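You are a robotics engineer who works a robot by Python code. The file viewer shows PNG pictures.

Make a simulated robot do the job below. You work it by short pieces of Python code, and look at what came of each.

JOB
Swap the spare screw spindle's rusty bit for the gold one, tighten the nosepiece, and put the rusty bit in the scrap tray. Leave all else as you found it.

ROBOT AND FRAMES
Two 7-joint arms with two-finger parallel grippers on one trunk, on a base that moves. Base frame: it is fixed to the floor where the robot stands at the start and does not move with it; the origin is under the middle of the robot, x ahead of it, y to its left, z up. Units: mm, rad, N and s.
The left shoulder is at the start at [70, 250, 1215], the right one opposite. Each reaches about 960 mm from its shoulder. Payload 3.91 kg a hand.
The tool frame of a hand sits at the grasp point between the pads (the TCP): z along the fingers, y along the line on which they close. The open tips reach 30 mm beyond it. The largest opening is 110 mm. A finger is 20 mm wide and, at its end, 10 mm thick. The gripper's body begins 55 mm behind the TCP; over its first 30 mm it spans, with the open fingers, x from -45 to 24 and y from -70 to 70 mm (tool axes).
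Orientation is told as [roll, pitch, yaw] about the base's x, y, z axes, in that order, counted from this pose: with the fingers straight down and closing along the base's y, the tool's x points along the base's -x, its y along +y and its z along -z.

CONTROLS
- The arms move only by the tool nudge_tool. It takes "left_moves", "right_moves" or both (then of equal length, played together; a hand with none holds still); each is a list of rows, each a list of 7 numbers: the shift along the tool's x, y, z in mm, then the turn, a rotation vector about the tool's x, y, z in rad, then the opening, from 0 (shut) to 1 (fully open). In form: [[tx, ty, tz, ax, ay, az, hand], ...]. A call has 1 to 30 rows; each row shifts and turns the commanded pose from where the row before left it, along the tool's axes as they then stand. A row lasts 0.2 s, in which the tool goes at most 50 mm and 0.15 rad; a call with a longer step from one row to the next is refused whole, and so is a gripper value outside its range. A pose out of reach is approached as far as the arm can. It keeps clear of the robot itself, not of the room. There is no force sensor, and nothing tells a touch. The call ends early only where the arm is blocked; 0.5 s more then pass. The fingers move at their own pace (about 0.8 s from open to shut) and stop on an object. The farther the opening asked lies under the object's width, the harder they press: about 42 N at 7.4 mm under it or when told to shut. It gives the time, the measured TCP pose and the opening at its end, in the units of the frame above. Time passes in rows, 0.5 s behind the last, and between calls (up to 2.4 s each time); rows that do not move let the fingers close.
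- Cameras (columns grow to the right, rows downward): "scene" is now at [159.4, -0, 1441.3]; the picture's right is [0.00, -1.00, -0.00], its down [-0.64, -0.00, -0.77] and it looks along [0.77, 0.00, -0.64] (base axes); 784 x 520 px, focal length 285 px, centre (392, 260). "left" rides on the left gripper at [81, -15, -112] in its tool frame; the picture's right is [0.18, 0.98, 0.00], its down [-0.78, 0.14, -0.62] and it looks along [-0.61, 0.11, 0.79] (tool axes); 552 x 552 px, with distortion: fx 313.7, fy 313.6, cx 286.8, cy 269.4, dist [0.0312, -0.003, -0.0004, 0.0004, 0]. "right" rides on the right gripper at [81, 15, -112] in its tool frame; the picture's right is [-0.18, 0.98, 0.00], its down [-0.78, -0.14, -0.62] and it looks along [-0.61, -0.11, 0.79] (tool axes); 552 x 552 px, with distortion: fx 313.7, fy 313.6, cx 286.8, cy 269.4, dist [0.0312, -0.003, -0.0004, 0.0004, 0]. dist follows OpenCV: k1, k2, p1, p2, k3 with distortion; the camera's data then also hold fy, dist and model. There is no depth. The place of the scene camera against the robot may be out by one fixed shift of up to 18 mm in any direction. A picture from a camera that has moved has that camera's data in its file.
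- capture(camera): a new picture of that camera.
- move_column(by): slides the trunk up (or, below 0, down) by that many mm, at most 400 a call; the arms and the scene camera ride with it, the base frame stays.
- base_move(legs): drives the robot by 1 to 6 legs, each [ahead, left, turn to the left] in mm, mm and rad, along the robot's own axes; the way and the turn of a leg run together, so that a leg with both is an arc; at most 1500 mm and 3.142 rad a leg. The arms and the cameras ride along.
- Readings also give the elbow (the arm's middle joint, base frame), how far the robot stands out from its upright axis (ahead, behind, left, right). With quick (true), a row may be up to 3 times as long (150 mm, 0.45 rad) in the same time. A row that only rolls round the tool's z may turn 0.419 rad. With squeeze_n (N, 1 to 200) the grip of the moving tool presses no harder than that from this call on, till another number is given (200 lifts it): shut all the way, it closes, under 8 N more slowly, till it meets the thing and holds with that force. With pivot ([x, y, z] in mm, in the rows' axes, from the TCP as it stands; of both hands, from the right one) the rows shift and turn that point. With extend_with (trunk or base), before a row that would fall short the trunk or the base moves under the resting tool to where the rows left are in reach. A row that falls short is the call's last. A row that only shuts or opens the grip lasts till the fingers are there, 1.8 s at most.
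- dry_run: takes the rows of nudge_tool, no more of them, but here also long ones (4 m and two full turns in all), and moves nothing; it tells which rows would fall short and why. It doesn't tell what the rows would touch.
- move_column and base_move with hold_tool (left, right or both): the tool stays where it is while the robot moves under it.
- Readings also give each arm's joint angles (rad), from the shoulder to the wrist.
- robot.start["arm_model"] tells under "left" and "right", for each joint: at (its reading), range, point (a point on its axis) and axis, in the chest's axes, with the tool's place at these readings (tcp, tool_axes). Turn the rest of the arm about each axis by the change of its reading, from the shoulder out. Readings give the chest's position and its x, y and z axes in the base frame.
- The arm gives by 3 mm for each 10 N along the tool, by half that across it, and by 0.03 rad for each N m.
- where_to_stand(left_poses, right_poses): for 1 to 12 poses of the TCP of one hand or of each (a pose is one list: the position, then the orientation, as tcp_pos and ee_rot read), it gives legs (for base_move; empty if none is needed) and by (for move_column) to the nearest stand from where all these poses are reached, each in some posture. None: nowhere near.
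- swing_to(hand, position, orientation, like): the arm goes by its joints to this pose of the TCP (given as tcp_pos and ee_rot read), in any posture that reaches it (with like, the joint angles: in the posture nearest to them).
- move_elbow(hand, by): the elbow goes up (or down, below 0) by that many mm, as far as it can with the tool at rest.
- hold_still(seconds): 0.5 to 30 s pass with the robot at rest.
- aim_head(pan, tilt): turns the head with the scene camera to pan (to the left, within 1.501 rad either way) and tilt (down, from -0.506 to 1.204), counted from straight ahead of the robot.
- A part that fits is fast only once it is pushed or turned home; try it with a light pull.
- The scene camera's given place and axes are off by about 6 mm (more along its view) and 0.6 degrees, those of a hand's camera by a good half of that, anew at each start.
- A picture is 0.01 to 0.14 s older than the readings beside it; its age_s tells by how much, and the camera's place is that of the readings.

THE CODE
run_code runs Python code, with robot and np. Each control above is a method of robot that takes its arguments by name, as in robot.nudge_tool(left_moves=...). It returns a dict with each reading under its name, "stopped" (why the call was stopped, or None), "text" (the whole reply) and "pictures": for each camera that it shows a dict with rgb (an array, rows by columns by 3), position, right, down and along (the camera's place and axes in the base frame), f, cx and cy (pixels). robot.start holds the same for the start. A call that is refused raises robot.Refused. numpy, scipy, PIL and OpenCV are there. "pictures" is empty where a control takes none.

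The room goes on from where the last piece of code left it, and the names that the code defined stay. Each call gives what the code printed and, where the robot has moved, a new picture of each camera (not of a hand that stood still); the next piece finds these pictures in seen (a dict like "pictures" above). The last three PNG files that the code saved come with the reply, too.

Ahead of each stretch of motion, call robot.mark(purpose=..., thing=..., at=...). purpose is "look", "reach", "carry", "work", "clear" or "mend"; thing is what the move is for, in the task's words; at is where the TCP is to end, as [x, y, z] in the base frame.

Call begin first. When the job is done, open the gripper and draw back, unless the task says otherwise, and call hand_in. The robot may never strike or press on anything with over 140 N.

Request:
begin()

```text
The code runs in /workdir/runs/start0.
time_s: 0.0
left_tcp_pos: [607.2, 237.3, 1136.8]
left_ee_rot: [-0.001, 0.002, 0.001]
left_opening: 110.0
left_joint angles: [1.405, 0.698, -1.03, 1.681, 1.48, -2.012, 0.927]
left_elbow: [387.7, 492.9, 1174.5]
right_tcp_pos: [430.9, -254.9, 1154.1]
right_ee_rot: [0.002, 0.003, 0.001]
right_opening: 110.0
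right_joint angles: [1.396, 0.958, -0.949, 2.218, -1.354, 2.011, -1.864]
right_elbow: [312.2, -568.4, 1183.9]
trunk travel left (down, up): [-650.0, 290.0]
robot x, y, heading: [0.9, 3.5, 0.001]
stands out: [664.0, 290.0, 580.0, 648.0]
chest position: [4.7, -1.1, 1214.4]
chest axes: [[1.0, 0.0, -0.0038], [0.0, 1.0, 0.0002], [0.0038, -0.0002, 1.0]]
head pan, tilt: [0.003, 0.686]
at 0 s; pictures: scene, right, left
```

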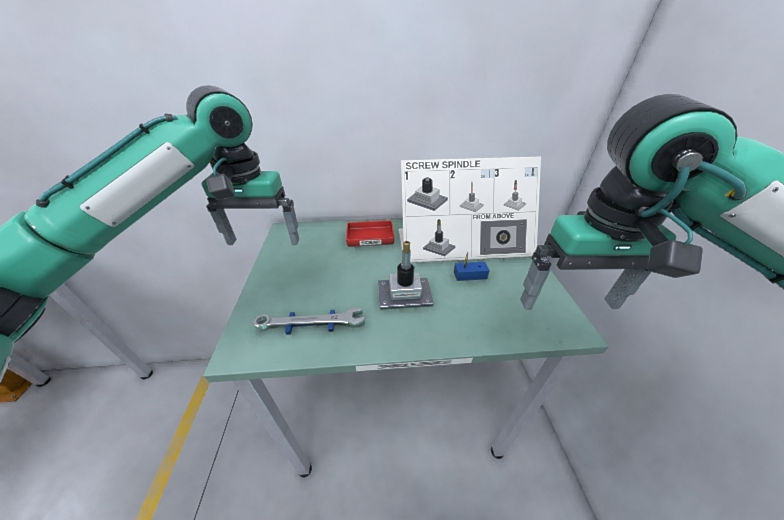

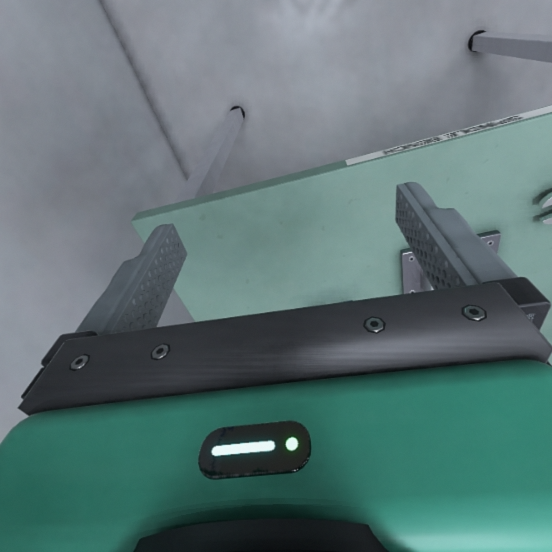

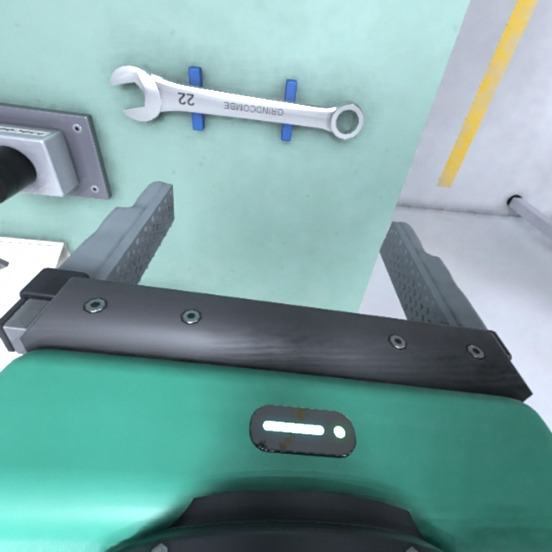

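```python
from PIL import Image
import cv2
print(robot.start.keys())
print({k:v for k,v in robot.start.items() if k not in ('pictures','text')})
for k,p in robot.start['pictures'].items():
    print(k,{a:b for a,b in p.items() if a!='rgb'})
def crop(rgb,box,s,name):
    x0,y0,x1,y1=box
    im=Image.fromarray(rgb[y0:y1,x0:x1]).resize(((x1-x0)*s,(y1-y0)*s),Image.BICUBIC)
    im.save(name)
S=robot.start['pictures']['scene']
crop(S['rgb'],(392,148,552,270),7,'a.png')
crop(S['rgb'],(335,210,505,320),7,'b.png')
```

```text
dict_keys(['stopped', 'text', 'time_s', 'left_tcp_pos', 'left_ee_rot', 'left_opening', 'left_joint angles', 'left_elbow', 'right_tcp_pos', 'right_ee_rot', 'right_opening', 'right_joint angles', 'right_elbow', 'trunk travel left (down, up)', 'robot x, y, heading', 'stands out', 'chest position', 'chest axes', 'head pan, tilt', 'pictures', 'arm_model'])
{'stopped': None, 'time_s': 0.0, 'left_tcp_pos': [607.2, 237.3, 1136.8], 'left_ee_rot': [-0.001, 0.002, 0.001], 'left_opening': 110.0, 'left_joint angles': [1.405, 0.698, -1.03, 1.681, 1.48, -2.012, 0.927], 'left_elbow': [387.7, 492.9, 1174.5], 'right_tcp_pos': [430.9, -254.9, 1154.1], 'right_ee_rot': [0.002, 0.003, 0.001], 'right_opening': 110.0, 'right_joint angles': [1.396, 0.958, -0.949, 2.218, -1.354, 2.011, -1.864], 'right_elbow': [312.2, -568.4, 1183.9], 'trunk travel left (down, up)': [-650.0, 290.0], 'robot x, y, heading': [0.9, 3.5, 0.001], 'stands out': [664.0, 290.0, 580.0, 648.0], 'chest position': [4.7, -1.1, 1214.4], 'chest axes': [[1.0, 0.0, -0.0038], [0.0, 1.0, 0.0002], [0.0038, -0.0002, 1.0]], 'head pan, tilt': [0.003, 0.686], 'arm_model': {'left': {'at': [1.40534, 0.69813, -1.02974, 1.68023, 1.47969, -2.01202, 0.9266], 'range': [[-1.15192, 2.96706], [-0.40143, 2.56563], [-2.56563, 2.56563],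 [0.03491, 2.51327], [-2.86234, 2.86234], [-2.00713, 2.00713], [-3.00197, 3.00197]], 'point': [[65.3, 174.7, 0.5], [65.3, 250.3, 0.5], [156.1, 327.4, -14.3], [380.3, 494.2, -40.4], [460.7, 420.0, 9.0], [596.7, 238.1, 117.4], [597.0, 238.1, 62.4]], 'axis': [[0.0, -1.0, 0.0002], [0.1609, 0.0002, 0.987], [-0.7561, -0.6427, 0.1234], [0.1887, -0.3947, -0.8992], [-0.5404, 0.7228, -0.4307], [-0.7994, -0.6008, -0.0052], [-0.0066, 0.0, 1.0]], 'slides': [False, False, False, False, False, False, False], 'tcp': [597.9, 238.1, -72.6], 'tool_axes': [[-1.0, -0.0002, -0.0066], [-0.0002, 1.0, 0.0], [0.0066, 0.0, -1.0]]}, 'right': {'at': [1.39644, 0.95749, -0.94894, 2.21884, -1.35438, 2.00992, -1.86401], 'range': [[-1.15192, 2.96706], [-0.40143, 2.56563], [-2.56563, 2.56563], [0.03491, 2.51327], [-2.86234, 2.86234], [-2.00713, 2.00713], [-3.00197, 3.00197]], 'point': [[65.3, -174.1, 0.6], [65.3, -249.7, 0.6], [133.4, -347.9, -11.1], [307.3, -567.5, -29.1], [356.1, -472.3, 25.4], [421.2, -254.2, 132.7], [421.5, -254.2, 77.7]], 'axis': [[0.0, -1.0, 0.0002], [-0.1698, -0.0002, -0.9855], [0.5672, -0.8178, -0.0975], [-0.3315, -0.3351, 0.8819], [0.2587, 0.8667, 0.4265], [-0.9573, 0.2889, -0.0065], [0.0067, -0.0004, -1.0]], 'slides': [False, False, False, False, False, False, False], 'tcp': [422.4, -254.3, -57.3], 'tool_axes': [[-1.0, -0.0002, -0.0067], [-0.0002, 1.0, -0.0004], [0.0067, -0.0004, -1.0]]}}}
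scene {'position': array([ 159.4,   -0. , 1441.3]), 'right': array([ 3.e-03, -1.e+00, -2.e-04]), 'down': array([-0.6364, -0.0017, -0.7714]), 'along': array([ 0.7713,  0.0024, -0.6364]), 'f': 284.6, 'cx': 392.0, 'cy': 260.0, 'age_s': 0.087}
right {'position': array([ 351.2, -240. , 1265.8]), 'right': array([1.784e-01, 9.839e-01, 7.000e-04]), 'down': array([ 0.776 , -0.1412,  0.6148]), 'along': array([ 0.6049, -0.1091, -0.7888]), 'f': 313.7, 'cx': 286.8, 'cy': 269.4, 'fy': 313.6, 'dist': array([ 0.0312, -0.003 , -0.0004,  0.0004,  0.    ]), 'model': 'radial', 'age_s': 0.081}
left {'position': array([ 526.8,  223.6, 1250.4]), 'right': array([-1.787e-01,  9.839e-01,  3.000e-04]), 'down': array([0.776 , 0.1408, 0.6148]), 'along': array([ 0.6049,  0.1101, -0.7887]), 'f': 313.7, 'cx': 286.8, 'cy': 269.4, 'fy': 313.6, 'dist': array([ 0.0312, -0.003 , -0.0004,  0.0004,  0.    ]), 'model': 'radial', 'age_s': 0.077}
at 0 s; pictures: a.png, b.png
```

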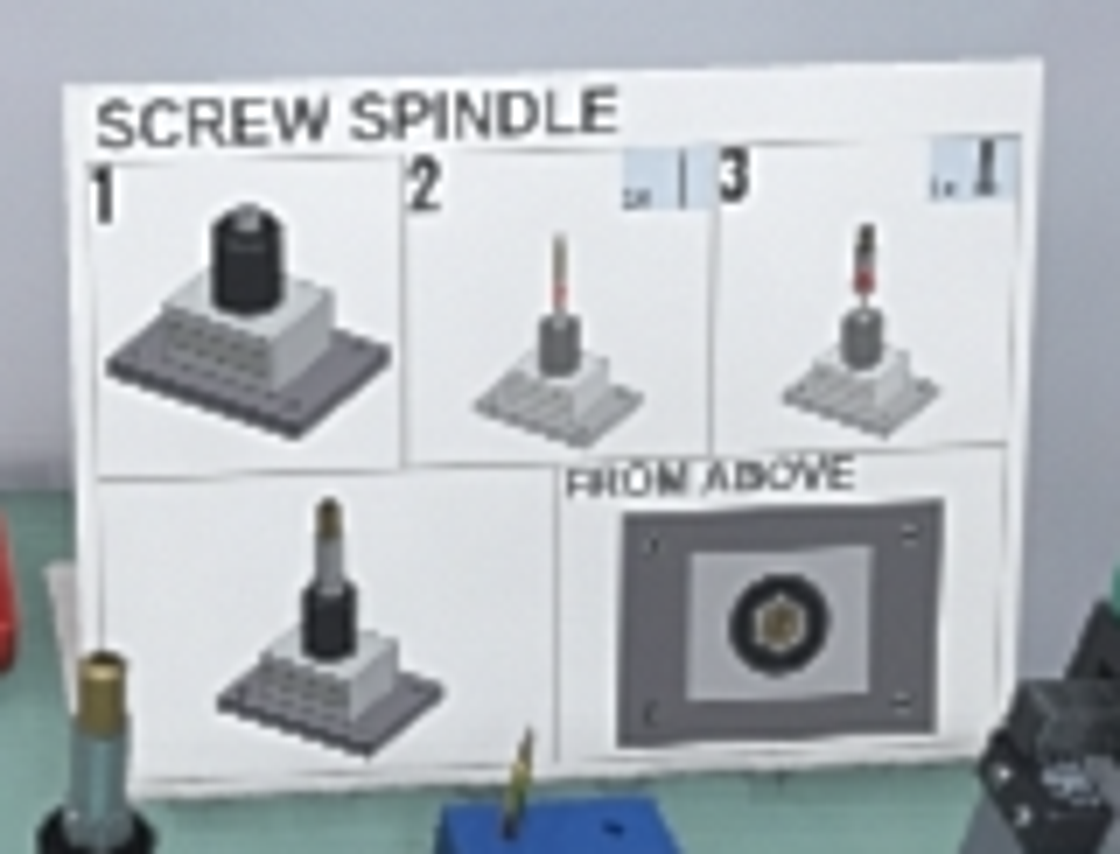

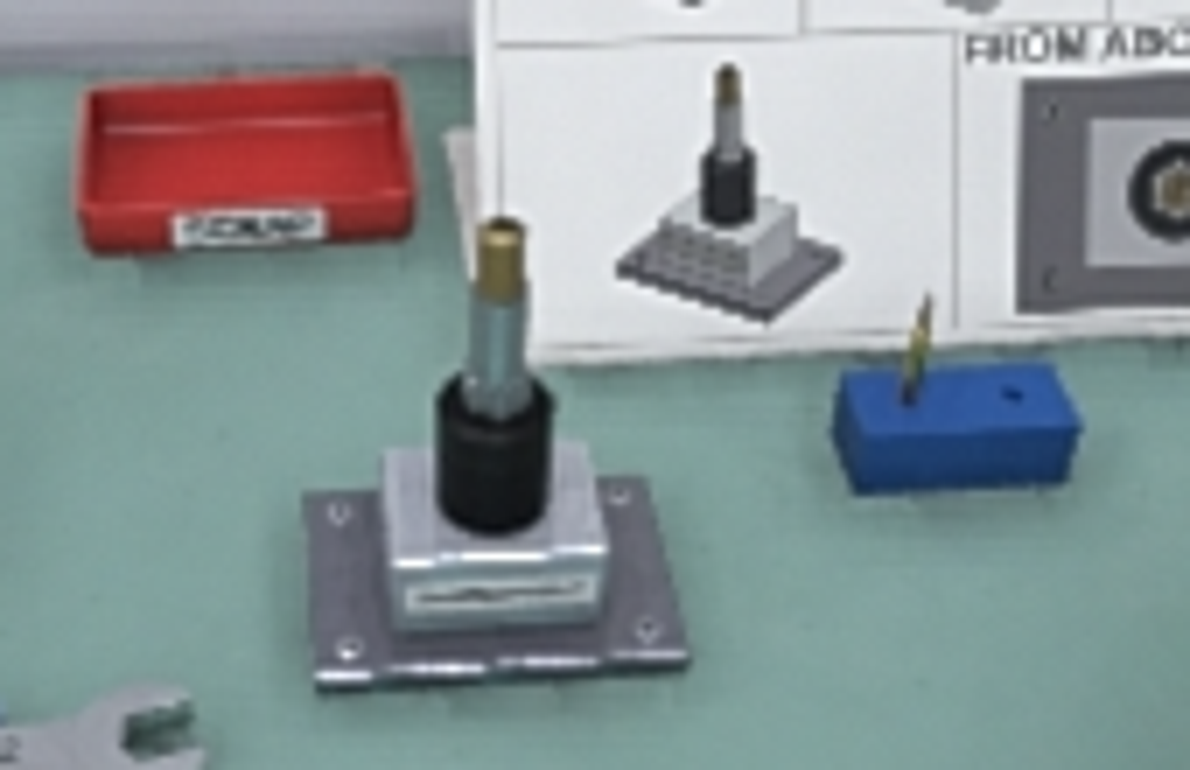

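```python
L0=robot.start['pictures']['left'];R0=robot.start['pictures']['right']
crop(L0['rgb'],(0,40,380,260),4,'a.png')
crop(S['rgb'],(240,270,450,380),7,'b.png')
crop(R0['rgb'],(330,90,552,320),5,'c.png')
```

```text
at 0 s; pictures: a.png, b.png, c.png
```

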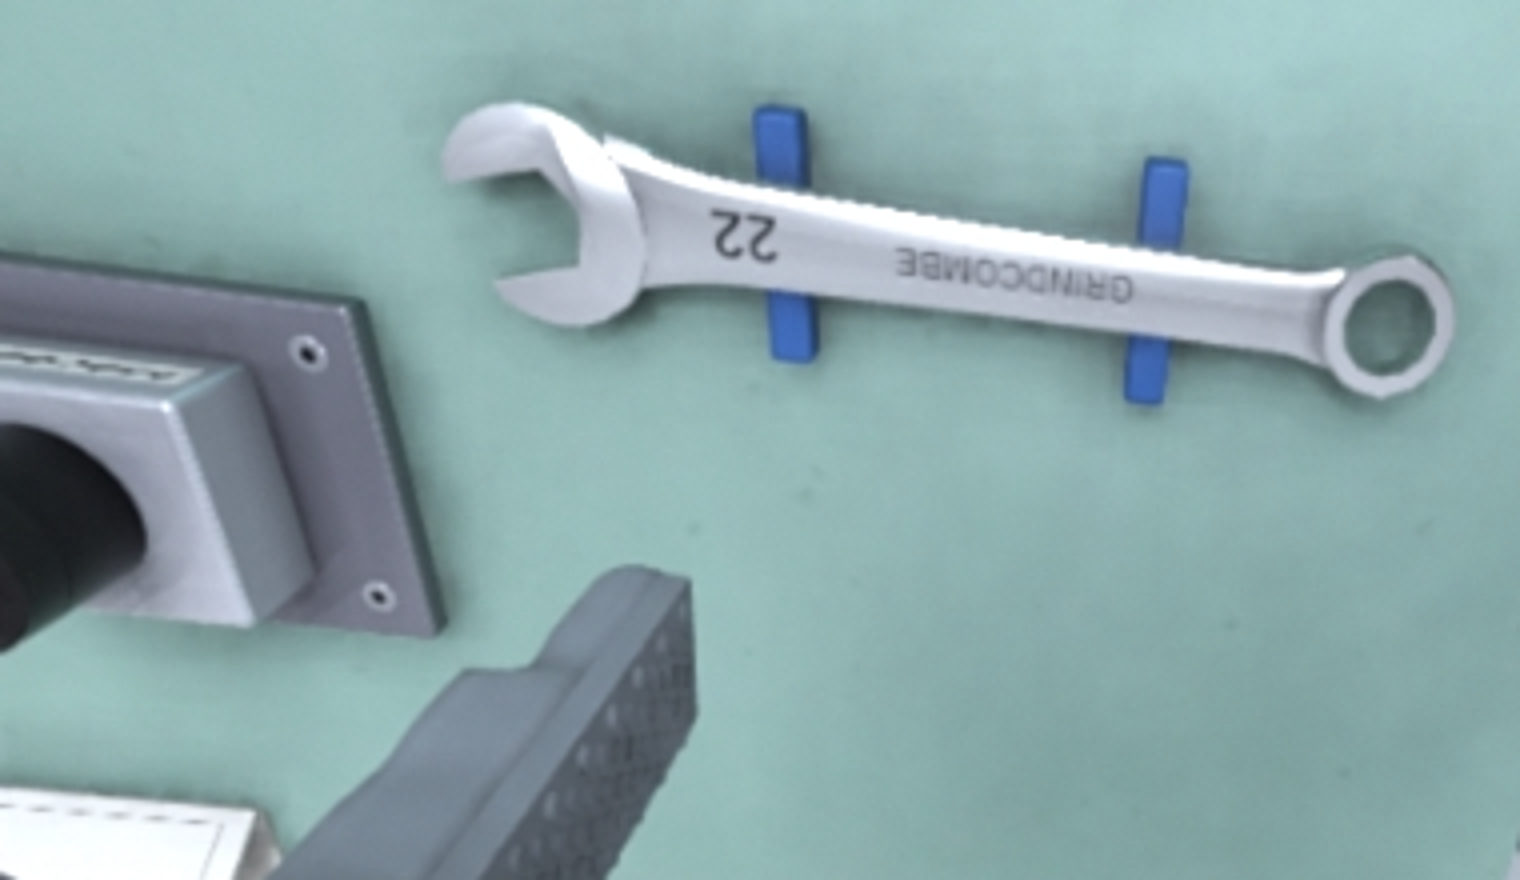

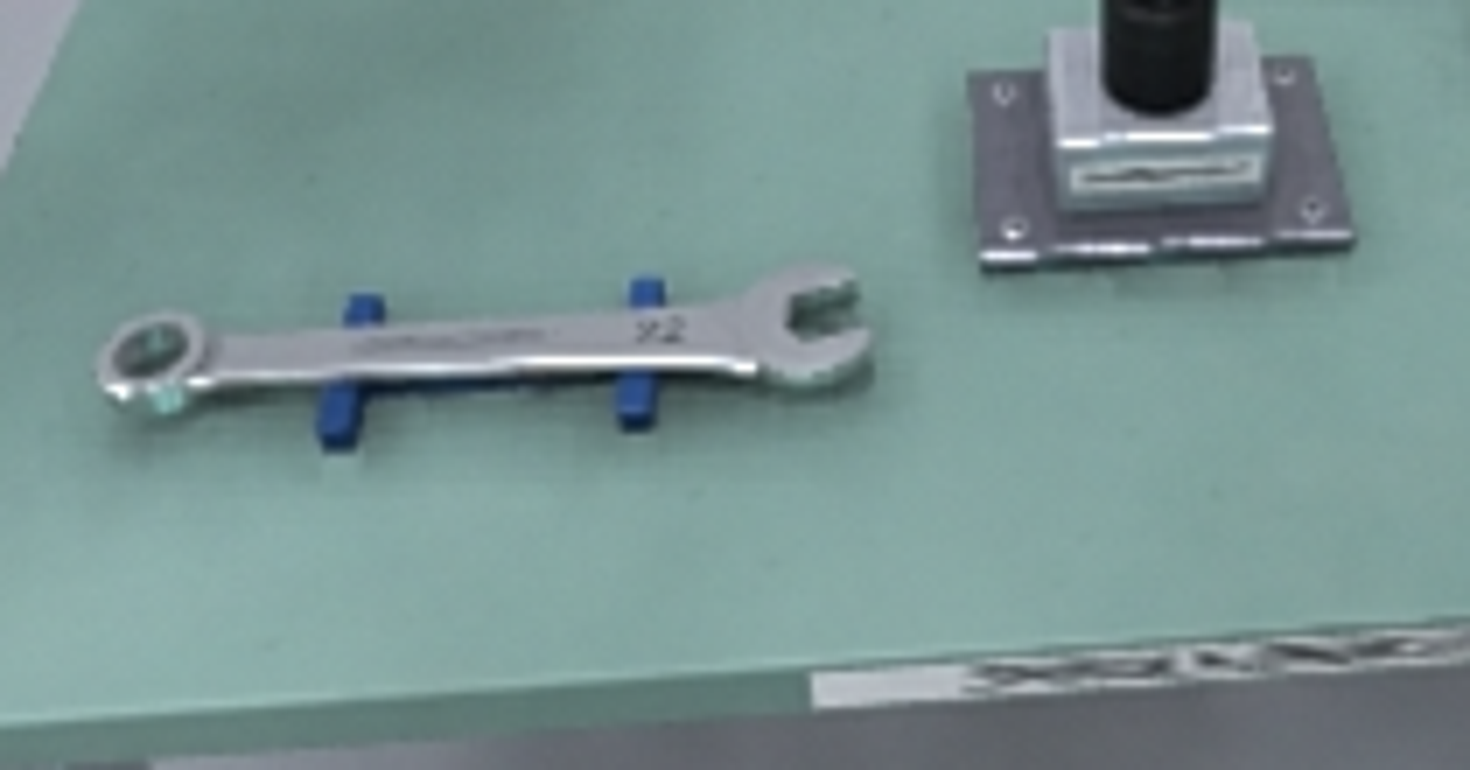

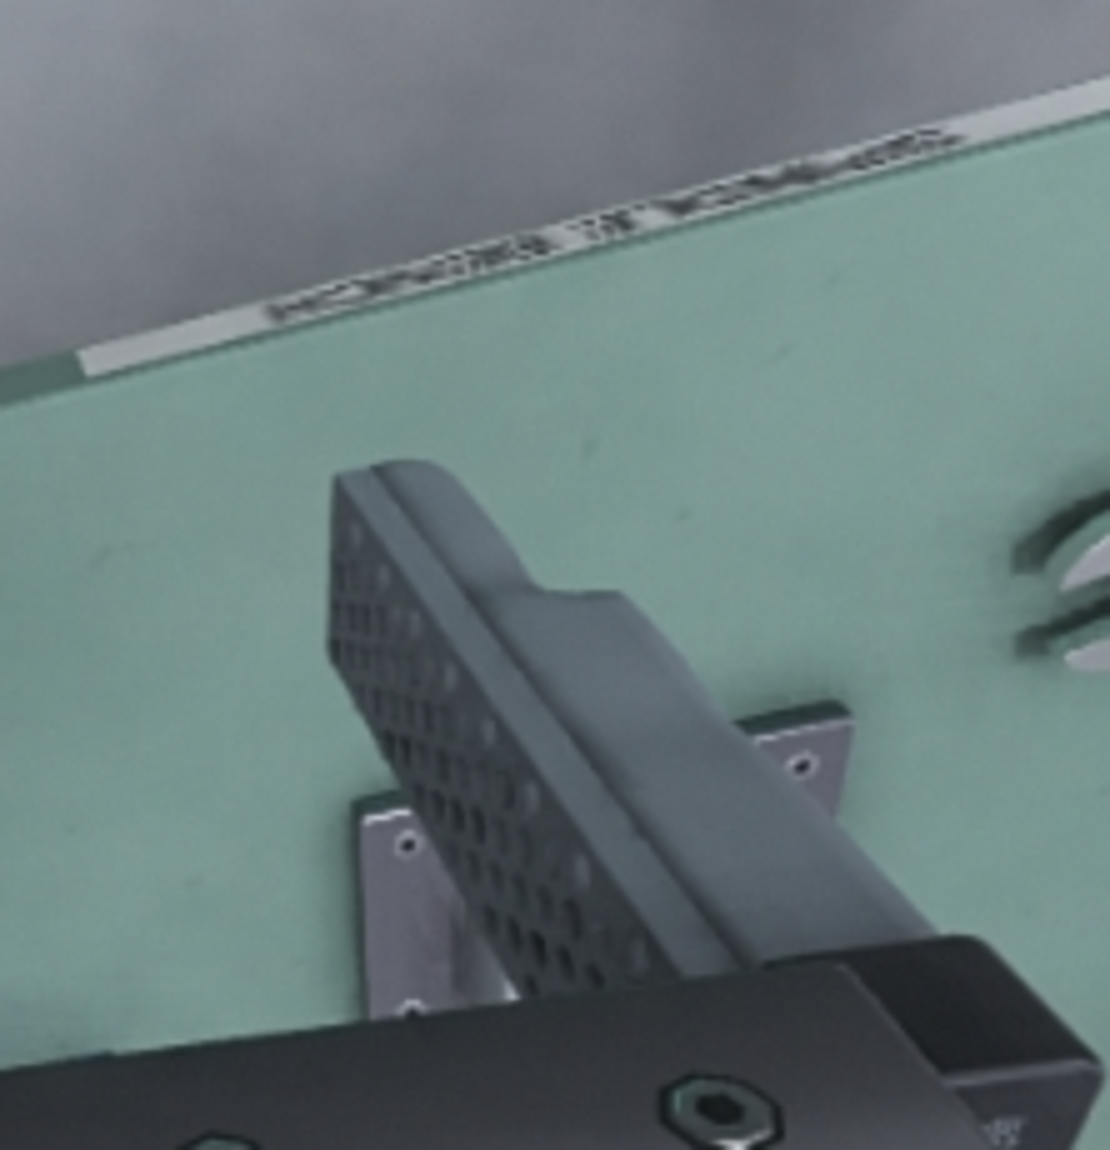

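```python
from scipy.spatial.transform import Rotation as Rot
from scipy.optimize import least_squares
np.set_printoptions(precision=2,suppress=True,linewidth=150)
def ray(p,u,v):
    if 'dist' in p:
        K=np.array([[p['f'],0,p['cx']],[0,p['fy'],p['cy']],[0,0,1.]])
        x,y=cv2.undistortPoints(np.array([[[u,v]]],float),K,np.array(p['dist']))[0,0]
    else:
        x,y=(u-p['cx'])/p['f'],(v-p['cy'])/p['f']
    d=np.array(p['along'])+x*np.array(p['right'])+y*np.array(p['down'])
    return np.array(p['position'],float),d/np.linalg.norm(d)
def proj(p,P):
    P=np.atleast_2d(np.array(P,float))-p['position']
    z=P@p['along'];x=P@p['right']/z;y=P@p['down']/z
    if 'dist' in p:
        k1,k2,p1,p2,k3=p['dist'];r2=x*x+y*y;f=1+k1*r2+k2*r2**2+k3*r2**3
        x,y=x*f+2*p1*x*y+p2*(r2+2*x*x),y*f+p1*(r2+2*y*y)+2*p2*x*y
    return np.stack([p['cx']+p['f']*x,p['cy']+p.get('fy',p['f'])*y],1)
def tri(*obs):
    A=np.zeros((3,3));b=np.zeros(3);rs=[]
    for p,u,v in obs:
        o,d=ray(p,u,v);M=np.eye(3)-np.outer(d,d);A+=M;b+=M@o;rs.append((o,M))
    P=np.linalg.solve(A,b)
    return P,[round(float(np.linalg.norm(M@(P-o))),1) for o,M in rs]
def onz(p,u,v,z):
    o,d=ray(p,u,v);return o+d*(z-o[2])/d[2]
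print('NL',tri((S,384.86,302.86),(L0,77,128.25),(R0,490.2,243.2)))
print('NL lr',tri((L0,77,128.25),(R0,490.2,243.2)))
print('NL sl',tri((S,384.86,302.86),(L0,77,128.25)))
print('FL',tri((S,383.3,283.1),(L0,94.75,189)))
print('NR',tri((S,427.4,299.9),(R0,411.4,259)))
print('FR',tri((S,423.4,280.7),(R0,412.4,292.4)))
print('ring',tri((S,261.7,319.9),(L0,347.25,121.25)))
print('22',tri((S,240+660/7,270+330/7),(L0,744/4,40+236/4)))
print('jaw tip near',tri((S,240+872/7,270+330/7),(L0,445/4,40+183/4)))
print('jaw tip far',tri((S,240+858/7,270+277/7),(L0,494/4,40+283/4)))
print('blue r near',tri((S,240+636/7,270+410/7),(L0,779/4,40+112/4)))
print('blue r far',tri((S,240+646/7,270+280/7),(L0,795/4,40+360/4)))
print('blue l near',tri((S,240+337/7,270+430/7),(L0,1167/4,40+162/4)))
print('blue l far',tri((S,240+366/7,270+296/7),(L0,1143/4,40+402/4)))
print('table corner NR',tri((S,607,348),(R0,132,220)))
```

```text
NL (array([661.98,  14.36, 874.63]), [7.5, 2.7, 5.9])
NL lr (array([661.1 ,  10.31, 871.14]), [1.4, 1.4])
NL sl (array([655.9 ,  19.76, 888.6 ]), [0.4, 0.4])
FL (array([722.92,  26.07, 893.05]), [0.7, 0.7])
NR (array([683.51, -95.55, 861.17]), [5.7, 5.7])
FR (array([757.06, -90.15, 862.38]), [6.0, 6.0])
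ring (array([590.45, 303.92, 903.51]), [6.3, 6.3])
22 (array([601.82, 138.54, 899.65]), [2.6, 2.6])
jaw tip near (array([605.06,  66.57, 895.73]), [2.2, 2.2])
jaw tip far (array([626.36,  74.13, 896.9 ]), [0.7, 0.7])
blue r near (array([576.31, 144.31, 888.34]), [2.2, 2.2])
blue r far (array([630.69, 149.22, 891.93]), [2.6, 2.6])
blue l near (array([568.06, 240.33, 889.3 ]), [4.5, 4.5])
blue l far (array([622.7 , 244.42, 893.58]), [4.9, 4.9])
table corner NR (array([ 524.34, -482.52,  884.25]), [3.5, 3.5])
at 0 s; pictures: none, as the robot has not moved
```

```python
R_home=np.array([[-1,0,0],[0,1,0],[0,0,-1.]])
def toolR(rpy): return Rot.from_euler('xyz',rpy).as_matrix()@R_home
def rpy_of(R): return Rot.from_matrix(R@R_home.T).as_euler('xyz')
def pose(r,h): return np.array(r[h+'_tcp_pos'],float),toolR(r[h+'_ee_rot'])
def view(p,box,s,name,pts=None,lines=None,grid=0,gain=None):
    x0,y0,x1,y1=[int(b) for b in box]
    H,W=p['rgb'].shape[:2]
    x0=max(x0,0);y0=max(y0,0);x1=min(x1,W);y1=min(y1,H)
    a=p['rgb'][y0:y1,x0:x1]
    if gain: a=(255*(a/255.)**gain).astype(np.uint8)
    im=np.array(Image.fromarray(a).resize(((x1-x0)*s,(y1-y0)*s),Image.BICUBIC))
    f=lambda q:(int(round((q[0]-x0)*s)),int(round((q[1]-y0)*s)))
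    if grid:
        for x in range((x0//grid+1)*grid,x1,grid):
            cv2.line(im,f((x,y0)),(f((x,y0))[0],10),(255,255,0),1);cv2.putText(im,str(x),(f((x,y0))[0]-12,22),0,0.4,(255,255,0),1)
        for y in range((y0//grid+1)*grid,y1,grid):
            cv2.line(im,f((x0,y)),(10,f((x0,y))[1]),(255,255,0),1);cv2.putText(im,str(y),(12,f((x0,y))[1]+4),0,0.4,(255,255,0),1)
    if pts is not None:
        for q in proj(p,pts): cv2.circle(im,f(q),2,(255,0,0),-1)
    if lines is not None:
        for l in lines:
            q=proj(p,l)
            for a_,b_ in zip(q[:-1],q[1:]): cv2.line(im,f(a_),f(b_),(255,0,255),1,cv2.LINE_AA)
    Image.fromarray(im).save(name)
    return im
def tips(r,h,op=None):
    t,R=pose(r,h);op=r[h+'_opening'] if op is None else op
    return [np.array([t+R@np.array([x,sg*(op/2+dy),z]) for x,dy,z in [(-10,0,0),(-10,0,30),(10,0,30),(10,0,0),(10,0,30),(10,10,30),(-10,10,30),(-10,0,30)]]) for sg in(-1,1)]
view(S,(205,195,315,260),12,'a.png',lines=tips(robot.start,'left'))
view(S,(510,250,660,320),10,'b.png',lines=tips(robot.start,'right'))
view(L0,(60,160,500,350),3,'c.png',lines=tips(robot.start,'left'))
```

```text
at 0 s; pictures: a.png, b.png, c.png
```

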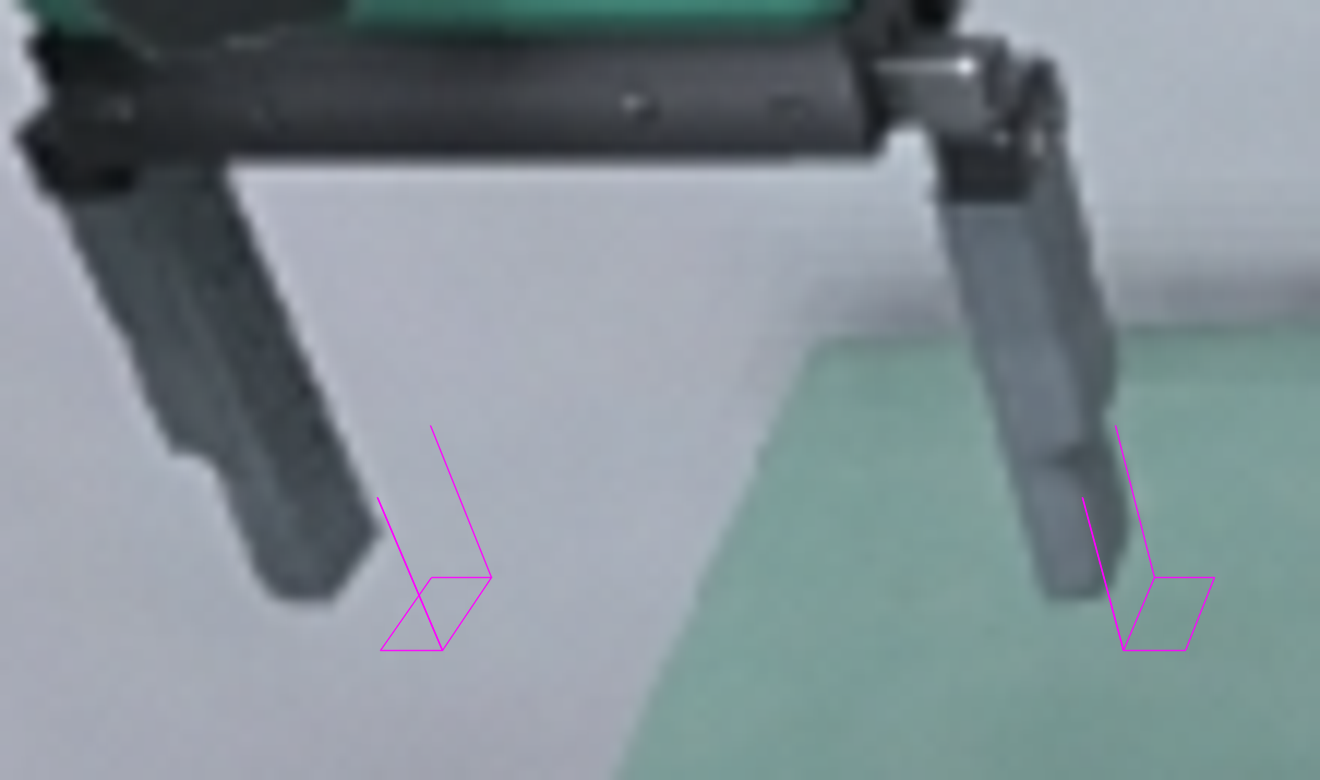

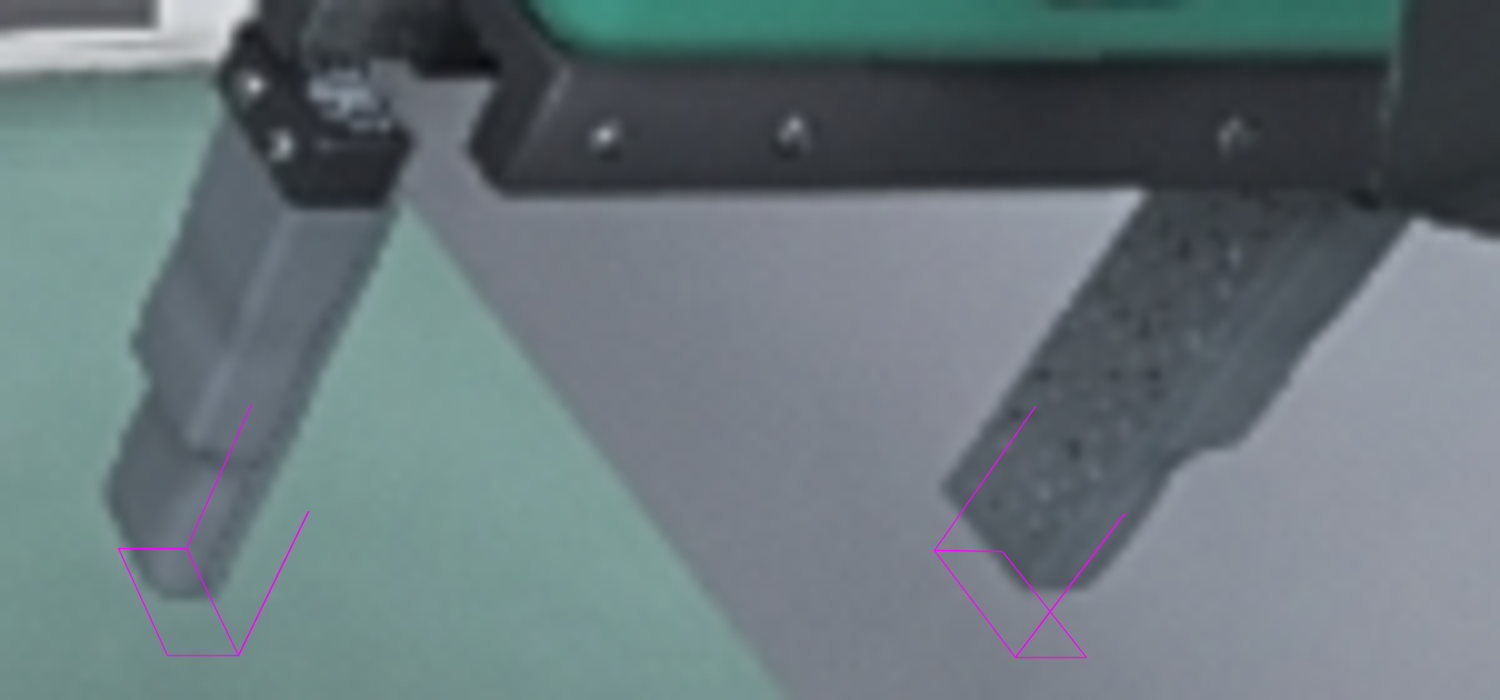

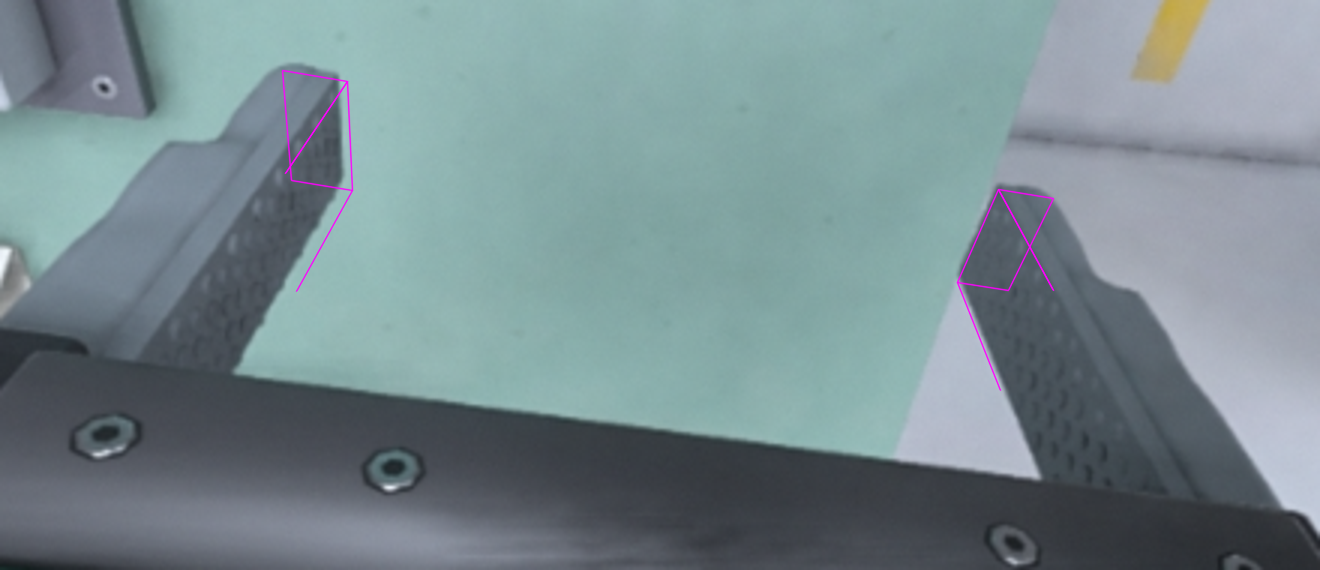

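```python
def multi(items,name,cols=2):
    ims=[view(*it[:3],'tmp_.jpg',**(it[3] if len(it)>3 else {})) for it in items]
    h=max(i.shape[0] for i in ims);w=max(i.shape[1] for i in ims)
    rows=(len(ims)+cols-1)//cols
    out=np.zeros((rows*h,cols*w,3),np.uint8)
    for k,i in enumerate(ims): out[(k//cols)*h:(k//cols)*h+i.shape[0],(k%cols)*w:(k%cols)*w+i.shape[1]]=i
    Image.fromarray(out).save(name)
g={'grid':10}
multi([(L0,(135,170,195,230),10,g),(L0,(365,210,425,270),10,g),(R0,(145,212,205,272),10,g),(R0,(380,172,440,232),10,g)],'a.png')
view(S,(385,232,425,292),18,'b.png',grid=5)
view(S,(445,243,500,288),18,'c.png',grid=5)
```

```text
at 0 s; pictures: a.png, b.png, c.png
```

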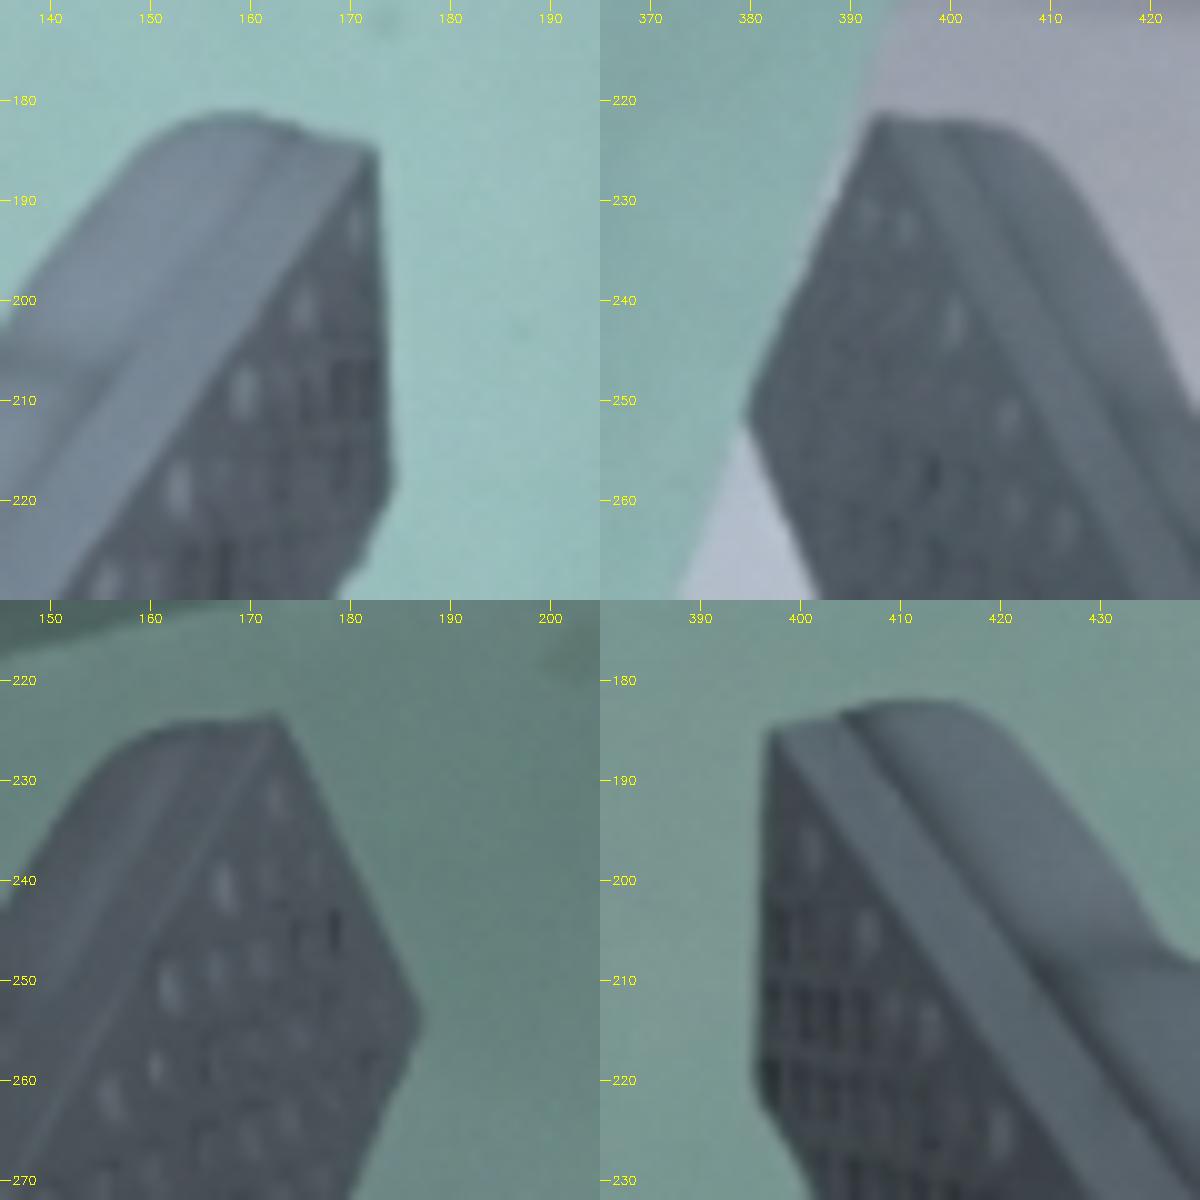

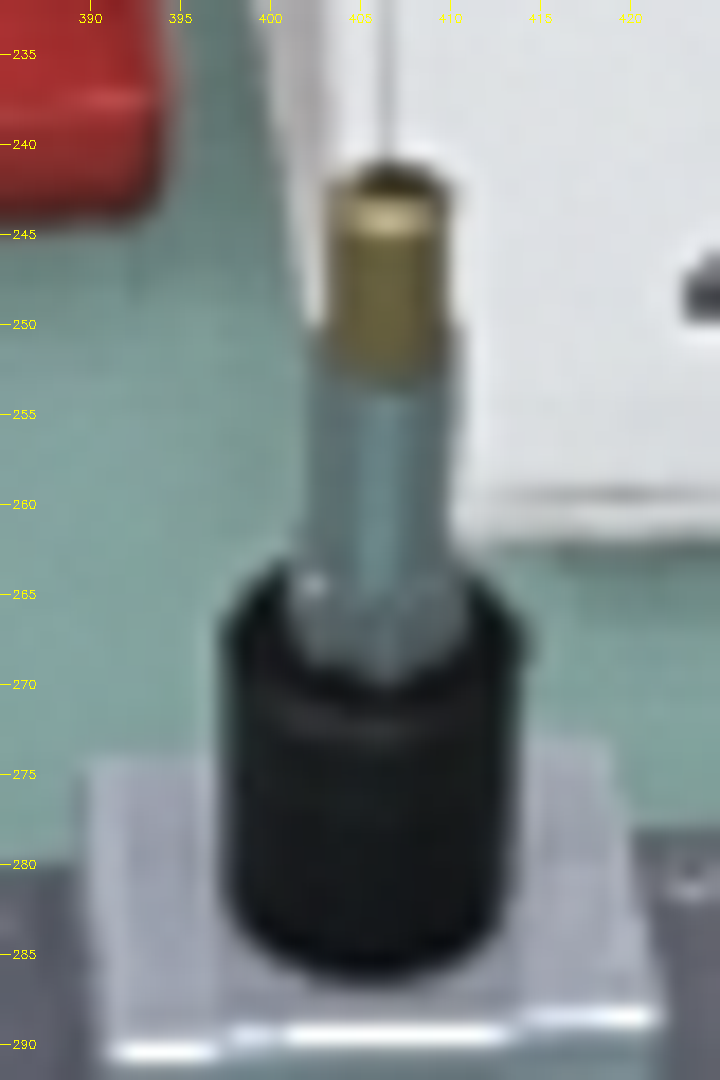

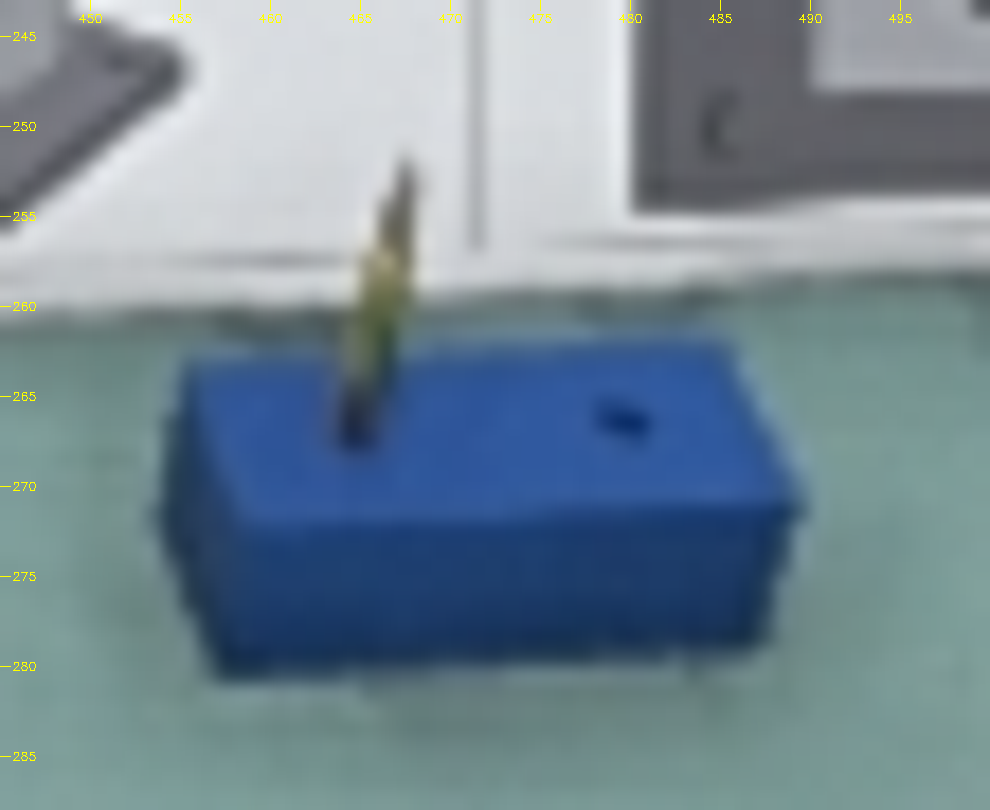

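```python
PICS={}
def reg(name,p,cam,r=None):
    q=dict(p);q['cam']=cam;q['name']=name
    for k in('position','right','down','along'): q[k]=np.array(q[k],float)
    if r is not None: q['r']={k:v for k,v in r.items() if k not in('pictures','text','arm_model')}
    PICS[name]=q;return q
S=reg('S0',robot.start['pictures']['scene'],'scene',robot.start);L0=reg('L0',robot.start['pictures']['left'],'left',robot.start);R0=reg('R0',robot.start['pictures']['right'],'right',robot.start)
CAL={c:np.zeros(6) for c in('scene','left','right')}
DP={}
def cor(p,e=None,d=None):
    e=CAL[p['cam']] if e is None else e
    d=DP.get(p['name'],np.zeros(6)) if d is None else d
    e=e+d
    M=np.stack([p['right'],p['down'],p['along']],1)
    U,_,Vt=np.linalg.svd(M);M=U@Vt
    q=dict(p);q['position']=p['position']+M@e[:3]
    M=M@Rot.from_rotvec(e[3:]).as_matrix()
    q['right'],q['down'],q['along']=M.T
    return q
OBS=[];TOBS=[]
def ob(pic,name,u,v,s=0.7): OBS.append((pic,name,u,v,s))
def tob(pic,hand,pt,u,v,s=0.7): TOBS.append((pic,hand,np.array(pt,float),u,v,s))
for a in [('S0','NL',384.86,302.86),('L0','NL',77,128.25),('R0','NL',490.2,243.2),('S0','FL',383.3,283.1),('L0','FL',94.75,189),('S0','NR',427.4,299.9),('R0','NR',411.4,259),('S0','FR',423.4,280.7),('R0','FR',412.4,292.4),
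 ('S0','ring',261.7,319.9,1.5),('L0','ring',347.25,121.25,1.5),('S0','22',240+660/7,270+330/7),('L0','22',744/4,40+236/4),
 ('S0','jn',240+872/7,270+330/7,1.2),('L0','jn',445/4,40+183/4,1.2),('S0','jf',240+858/7,270+277/7,1.2),('L0','jf',494/4,40+283/4,1.2),
 ('S0','brn',240+636/7,270+410/7,1.2),('L0','brn',779/4,40+112/4,1.2),('S0','brf',240+646/7,270+280/7,1.2),('L0','brf',795/4,40+360/4,1.2),
 ('S0','bln',240+337/7,270+430/7,1.2),('L0','bln',1167/4,40+162/4,1.2),('S0','blf',240+366/7,270+296/7,1.2),('L0','blf',1143/4,40+402/4,1.2),
 ('S0','tNR',607,348,1.5),('R0','tNR',132,220,1.5),('S0','lab1',240+812/7,270+673/7,1),('S0','lab2',472,358.5,1.5),('R0','lab2',330+85/5,90+377/5,1)]: ob(*a)
OBS=[o for o in OBS if o[1]!='lab1']
tob('S0','left',(-10,55,30),205+381/12,195+532/12);tob('S0','left',(10,55,30),205+333/12,195+602/12);tob('S0','left',(10,-55,30),205+1045/12,195+600/12)
tob('S0','right',(-10,-55,30),510+94.1,250+48.8);tob('S0','right',(10,-55,30),510+102.2,250+59);tob('S0','right',(10,55,30),510+21.5,250+59.8)
tob('L0','left',(10,-55,30),172.7,184.4);tob('L0','left',(-10,-55,30),174.5,219.3);tob('L0','left',(10,55,30),392.3,221);tob('L0','left',(-10,55,30),379.3,251.5)
tob('R0','right',(10,-55,30),172.9,223);tob('R0','right',(-10,-55,30),187.5,254);tob('R0','right',(10,55,30),396.6,184.8);tob('R0','right',(-10,55,30),395.3,221)
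PT={}
def ba(extra=None,verbose=True,pp=0.4,pr=0.0015):
    names=sorted({o[1] for o in OBS});cams=['scene','left','right'];pics=sorted({o[0] for o in OBS}|{o[0] for o in TOBS})
    for n in names:
        if n not in PT:
            oo=[(cor(PICS[o[0]]),o[2],o[3]) for o in OBS if o[1]==n]
            PT[n]=tri(*oo)[0] if len(oo)>1 else onz(*oo[0],900)
    x0=np.concatenate([CAL[c] for c in cams]+[DP.get(p,np.zeros(6)) for p in pics]+[PT[n] for n in names]+[[0,0,0]])
    npc=18+6*len(pics)
    def unpack(x):
        return {c:x[6*i:6*i+6] for i,c in enumerate(cams)},{p:x[18+6*i:24+6*i] for i,p in enumerate(pics)},{n:x[npc+3*i:npc+3*i+3] for i,n in enumerate(names)},x[-3:]
    def res(x,det=False):
        C,D,P,fg=unpack(x);cp={p:cor(PICS[p],C[PICS[p]['cam']],D[p]) for p in pics};out=[];dd=[]
        for pic,n,u,v,s in OBS:
            e=proj(cp[pic],P[n])[0]-(u,v);out+=list(e/s);dd.append((pic,n,e))
        for pic,h,pt,u,v,s in TOBS:
            t,R=pose(PICS[pic]['r'],h);pt=pt+np.array([np.sign(pt[0])*fg[0],np.sign(pt[1])*fg[1],fg[2]])
            if PICS[pic]['cam']==h: e=proj(cor(PICS[pic],C[h],np.zeros(6)),t+R@pt)[0]-(u,v)
            else: e=proj(cp[pic],t+R@pt)[0]-(u,v)
            out+=list(e/s);dd.append((pic,h,e))
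        for c in cams:
            out+=list(C[c][:3]/(11 if c=='scene' else 2.5))+list(C[c][3:]/(0.007 if c=='scene' else 0.0045))
        for p in pics: out+=list(D[p][:3]/pp)+list(D[p][3:]/pr)
        out+=list(fg/0.5)
        if extra: out+=list(extra(P))
        return dd if det else np.array(out)
    s=least_squares(res,x0,x_scale='jac')
    C,D,P,fg=unpack(s.x);CAL.update(C);DP.update(D);PT.update(P)
    if verbose:
        print('cost',round(2*s.cost,1),'n',len(s.fun)-len(s.x),'fg',fg)
        for c in cams: print(c,C[c][:3],C[c][3:]*1000)
        for n in names: print(n,P[n])
        print([(a,b,e.round(1).tolist()) for a,b,e in res(s.x,True) if np.abs(e).max()>1.0])
def ex(P):
    z=[P[n][2] for n in('NL','NR','FL','FR')];z2=[P[n][2] for n in('brn','brf','bln','blf')]
    return [(a-np.mean(z))/0.2 for a in z]+[(a-np.mean(z2))/0.5 for a in z2]+[(P['tNR'][2]-P['lab2'][2])/2]
ba(ex)
```

```text
cost 11.4 n 53 fg [-0.29  0.53 -0.05]
scene [ 6.63  8.67 12.31] [-0.04  4.32  6.5 ]
left [0.51 1.51 0.45] [ 0.93  1.06 -0.46]
right [0.88 0.48 1.65] [-2.17  0.05  3.37]
22 [608.77 132.64 880.45]
FL [735.1   15.91 871.47]
FR [743.35 -95.49 871.47]
NL [663.19  10.82 871.46]
NR [ 671.41 -100.79  871.46]
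blf [632.84 242.76 870.88]
bln [573.75 238.11 870.88]
brf [639.69 143.72 870.87]
brn [581.23 139.31 870.87]
jf [633.26  66.51 878.25]
jn [611.24  58.31 878.75]
lab2 [ 515.26 -186.44  848.15]
ring [597.97 303.58 884.9 ]
tNR [ 540.02 -506.62  848.11]
[]
at 0 s; pictures: none, as the robot has not moved
```

```python
Sc=cor(S);Lc=cor(L0);Rc=cor(R0)
ax=np.mean([PT[n] for n in('NL','NR','FL','FR')],0);print(ax)
for z in range(900,1070,10): print(z,proj(Sc,[ax[0],ax[1],z])[0], 'mm/px',round(float((np.array([ax[0],ax[1],z])-Sc['position'])@Sc['along']/284.6),2))
for z in (855,860,865):
    print(z,'plate bottom NL',onz(Sc,240+982/7,270+272/7,z),'holder FL',onz(Sc,457,281,z),onz(Sc,487.5,279,z),'tray',onz(Sc,335+90/7,210+252/7,z),onz(Sc,335+412/7,210+238/7,z))
for z in (885,890,895):
    print(z,[onz(Sc,u,v,z) for u,v in[(458.3,272.3),(489.5,271),(455.3,263),(485.3,262),(464.7,267),(479.5,266.3)]])
for z in (880,885,890):
    print(z,[onz(Sc,335+u/7,210+v/7,z) for u,v in[(80,210),(415,195),(88,90),(395,73)]])
print('card',[onz(Sc,u,v,860) for u,v in[(410,262.3),(535,257)]])
print('table',[onz(Sc,u,v,860) for u,v in[(204,376),(607,348),(273,223)]])
print('table L',[onz(Lc,u,v,860) for u,v in[(470,0),(360,312)]])
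print('table R',[onz(Rc,u,v,860) for u,v in[(132,220),(347,165.4),(552,113)]])
view(S,(195,340,620,390),4,'a.png',grid=20)
view(R0,(110,90,552,260),4,'b.png',grid=20)
```

```text
[703.26 -42.38 871.46]
900 [405.06 283.68] mm/px 2.64
910 [405.16 280.93] mm/px 2.62
920 [405.27 278.14] mm/px 2.6
930 [405.37 275.3 ] mm/px 2.57
940 [405.48 272.41] mm/px 2.55
950 [405.59 269.48] mm/px 2.53
960 [405.7  266.48] mm/px 2.51
970 [405.81 263.44] mm/px 2.48
980 [405.93 260.34] mm/px 2.46
990 [406.05 257.18] mm/px 2.44
1000 [406.16 253.96] mm/px 2.42
1010 [406.29 250.69] mm/px 2.4
1020 [406.41 247.35] mm/px 2.37
1030 [406.54 243.95] mm/px 2.35
1040 [406.66 240.48] mm/px 2.33
1050 [406.8  236.94] mm/px 2.31
1060 [406.93 233.34] mm/px 2.28
855 plate bottom NL [655.96  23.08 855.  ] holder FL [ 759.31 -196.21  855.  ] [ 767.04 -286.62  855.  ] tray [931.4  139.41 855.  ] [941.43 -15.21 855.  ]
860 plate bottom NL [651.66  22.82 860.  ] holder FL [ 754.1  -194.56  860.  ] [ 761.76 -284.17  860.  ] tray [924.68 138.13 860.  ] [934.63 -15.13 860.  ]
865 plate bottom NL [647.35  22.56 865.  ] holder FL [ 748.89 -192.9   865.  ] [ 756.48 -281.72  865.  ] tray [917.97 136.85 865.  ] [927.83 -15.06 865.  ]
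885 [array([ 763.59, -196.4 ,  885.  ]), array([ 768.44, -286.36,  885.  ]), array([ 804.58, -195.11,  885.  ]), array([ 808.46, -284.69,  885.  ]), array([ 786.38, -219.18,  885.  ]), array([ 789.15, -262.82,  885.  ])]
890 [array([ 758.06, -194.65,  890.  ]), array([ 762.86, -283.78,  890.  ]), array([ 798.66, -193.37,  890.  ]), array([ 802.51, -282.13,  890.  ]), array([ 780.63, -217.22,  890.  ]), array([ 783.37, -260.46,  890.  ])]
895 [array([ 752.52, -192.9 ,  895.  ]), array([ 757.27, -281.2 ,  895.  ]), array([ 792.74, -191.63,  895.  ]), array([ 796.56, -279.56,  895.  ]), array([ 774.88, -215.26,  895.  ]), array([ 777.6 , -258.09,  895.  ])]
880 [array([930.99, 141.54, 880.  ]), array([941.92, -16.6 , 880.  ]), array([1036.72,  149.99,  880.  ]), array([1051.76,   -7.44,  880.  ])]
885 [array([923.97, 140.19, 885.  ]), array([934.8 , -16.51, 885.  ]), array([1028.73,  148.55,  885.  ]), array([1043.64,   -7.43,  885.  ])]
890 [array([916.95, 138.83, 890.  ]), array([927.68, -16.42, 890.  ]), array([1020.75,  147.12,  890.  ]), array([1035.52,   -7.43,  890.  ])]
card [array([838.63, -64.19, 860.  ]), array([ 861.57, -460.85,  860.  ])]
table [array([471.  , 387.81, 860.  ]), array([ 532.37, -495.22,  860.  ]), array([1070.16,  433.33,  860.  ])]
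table L [array([484.29, 389.97, 860.  ]), array([897.55, 423.29, 860.  ])]
table R [array([ 534.52, -499.48,  860.  ]), array([ 510.67, -187.9 ,  860.  ]), array([494.87,  48.08, 860.  ])]
at 0 s; pictures: a.png, b.png
```

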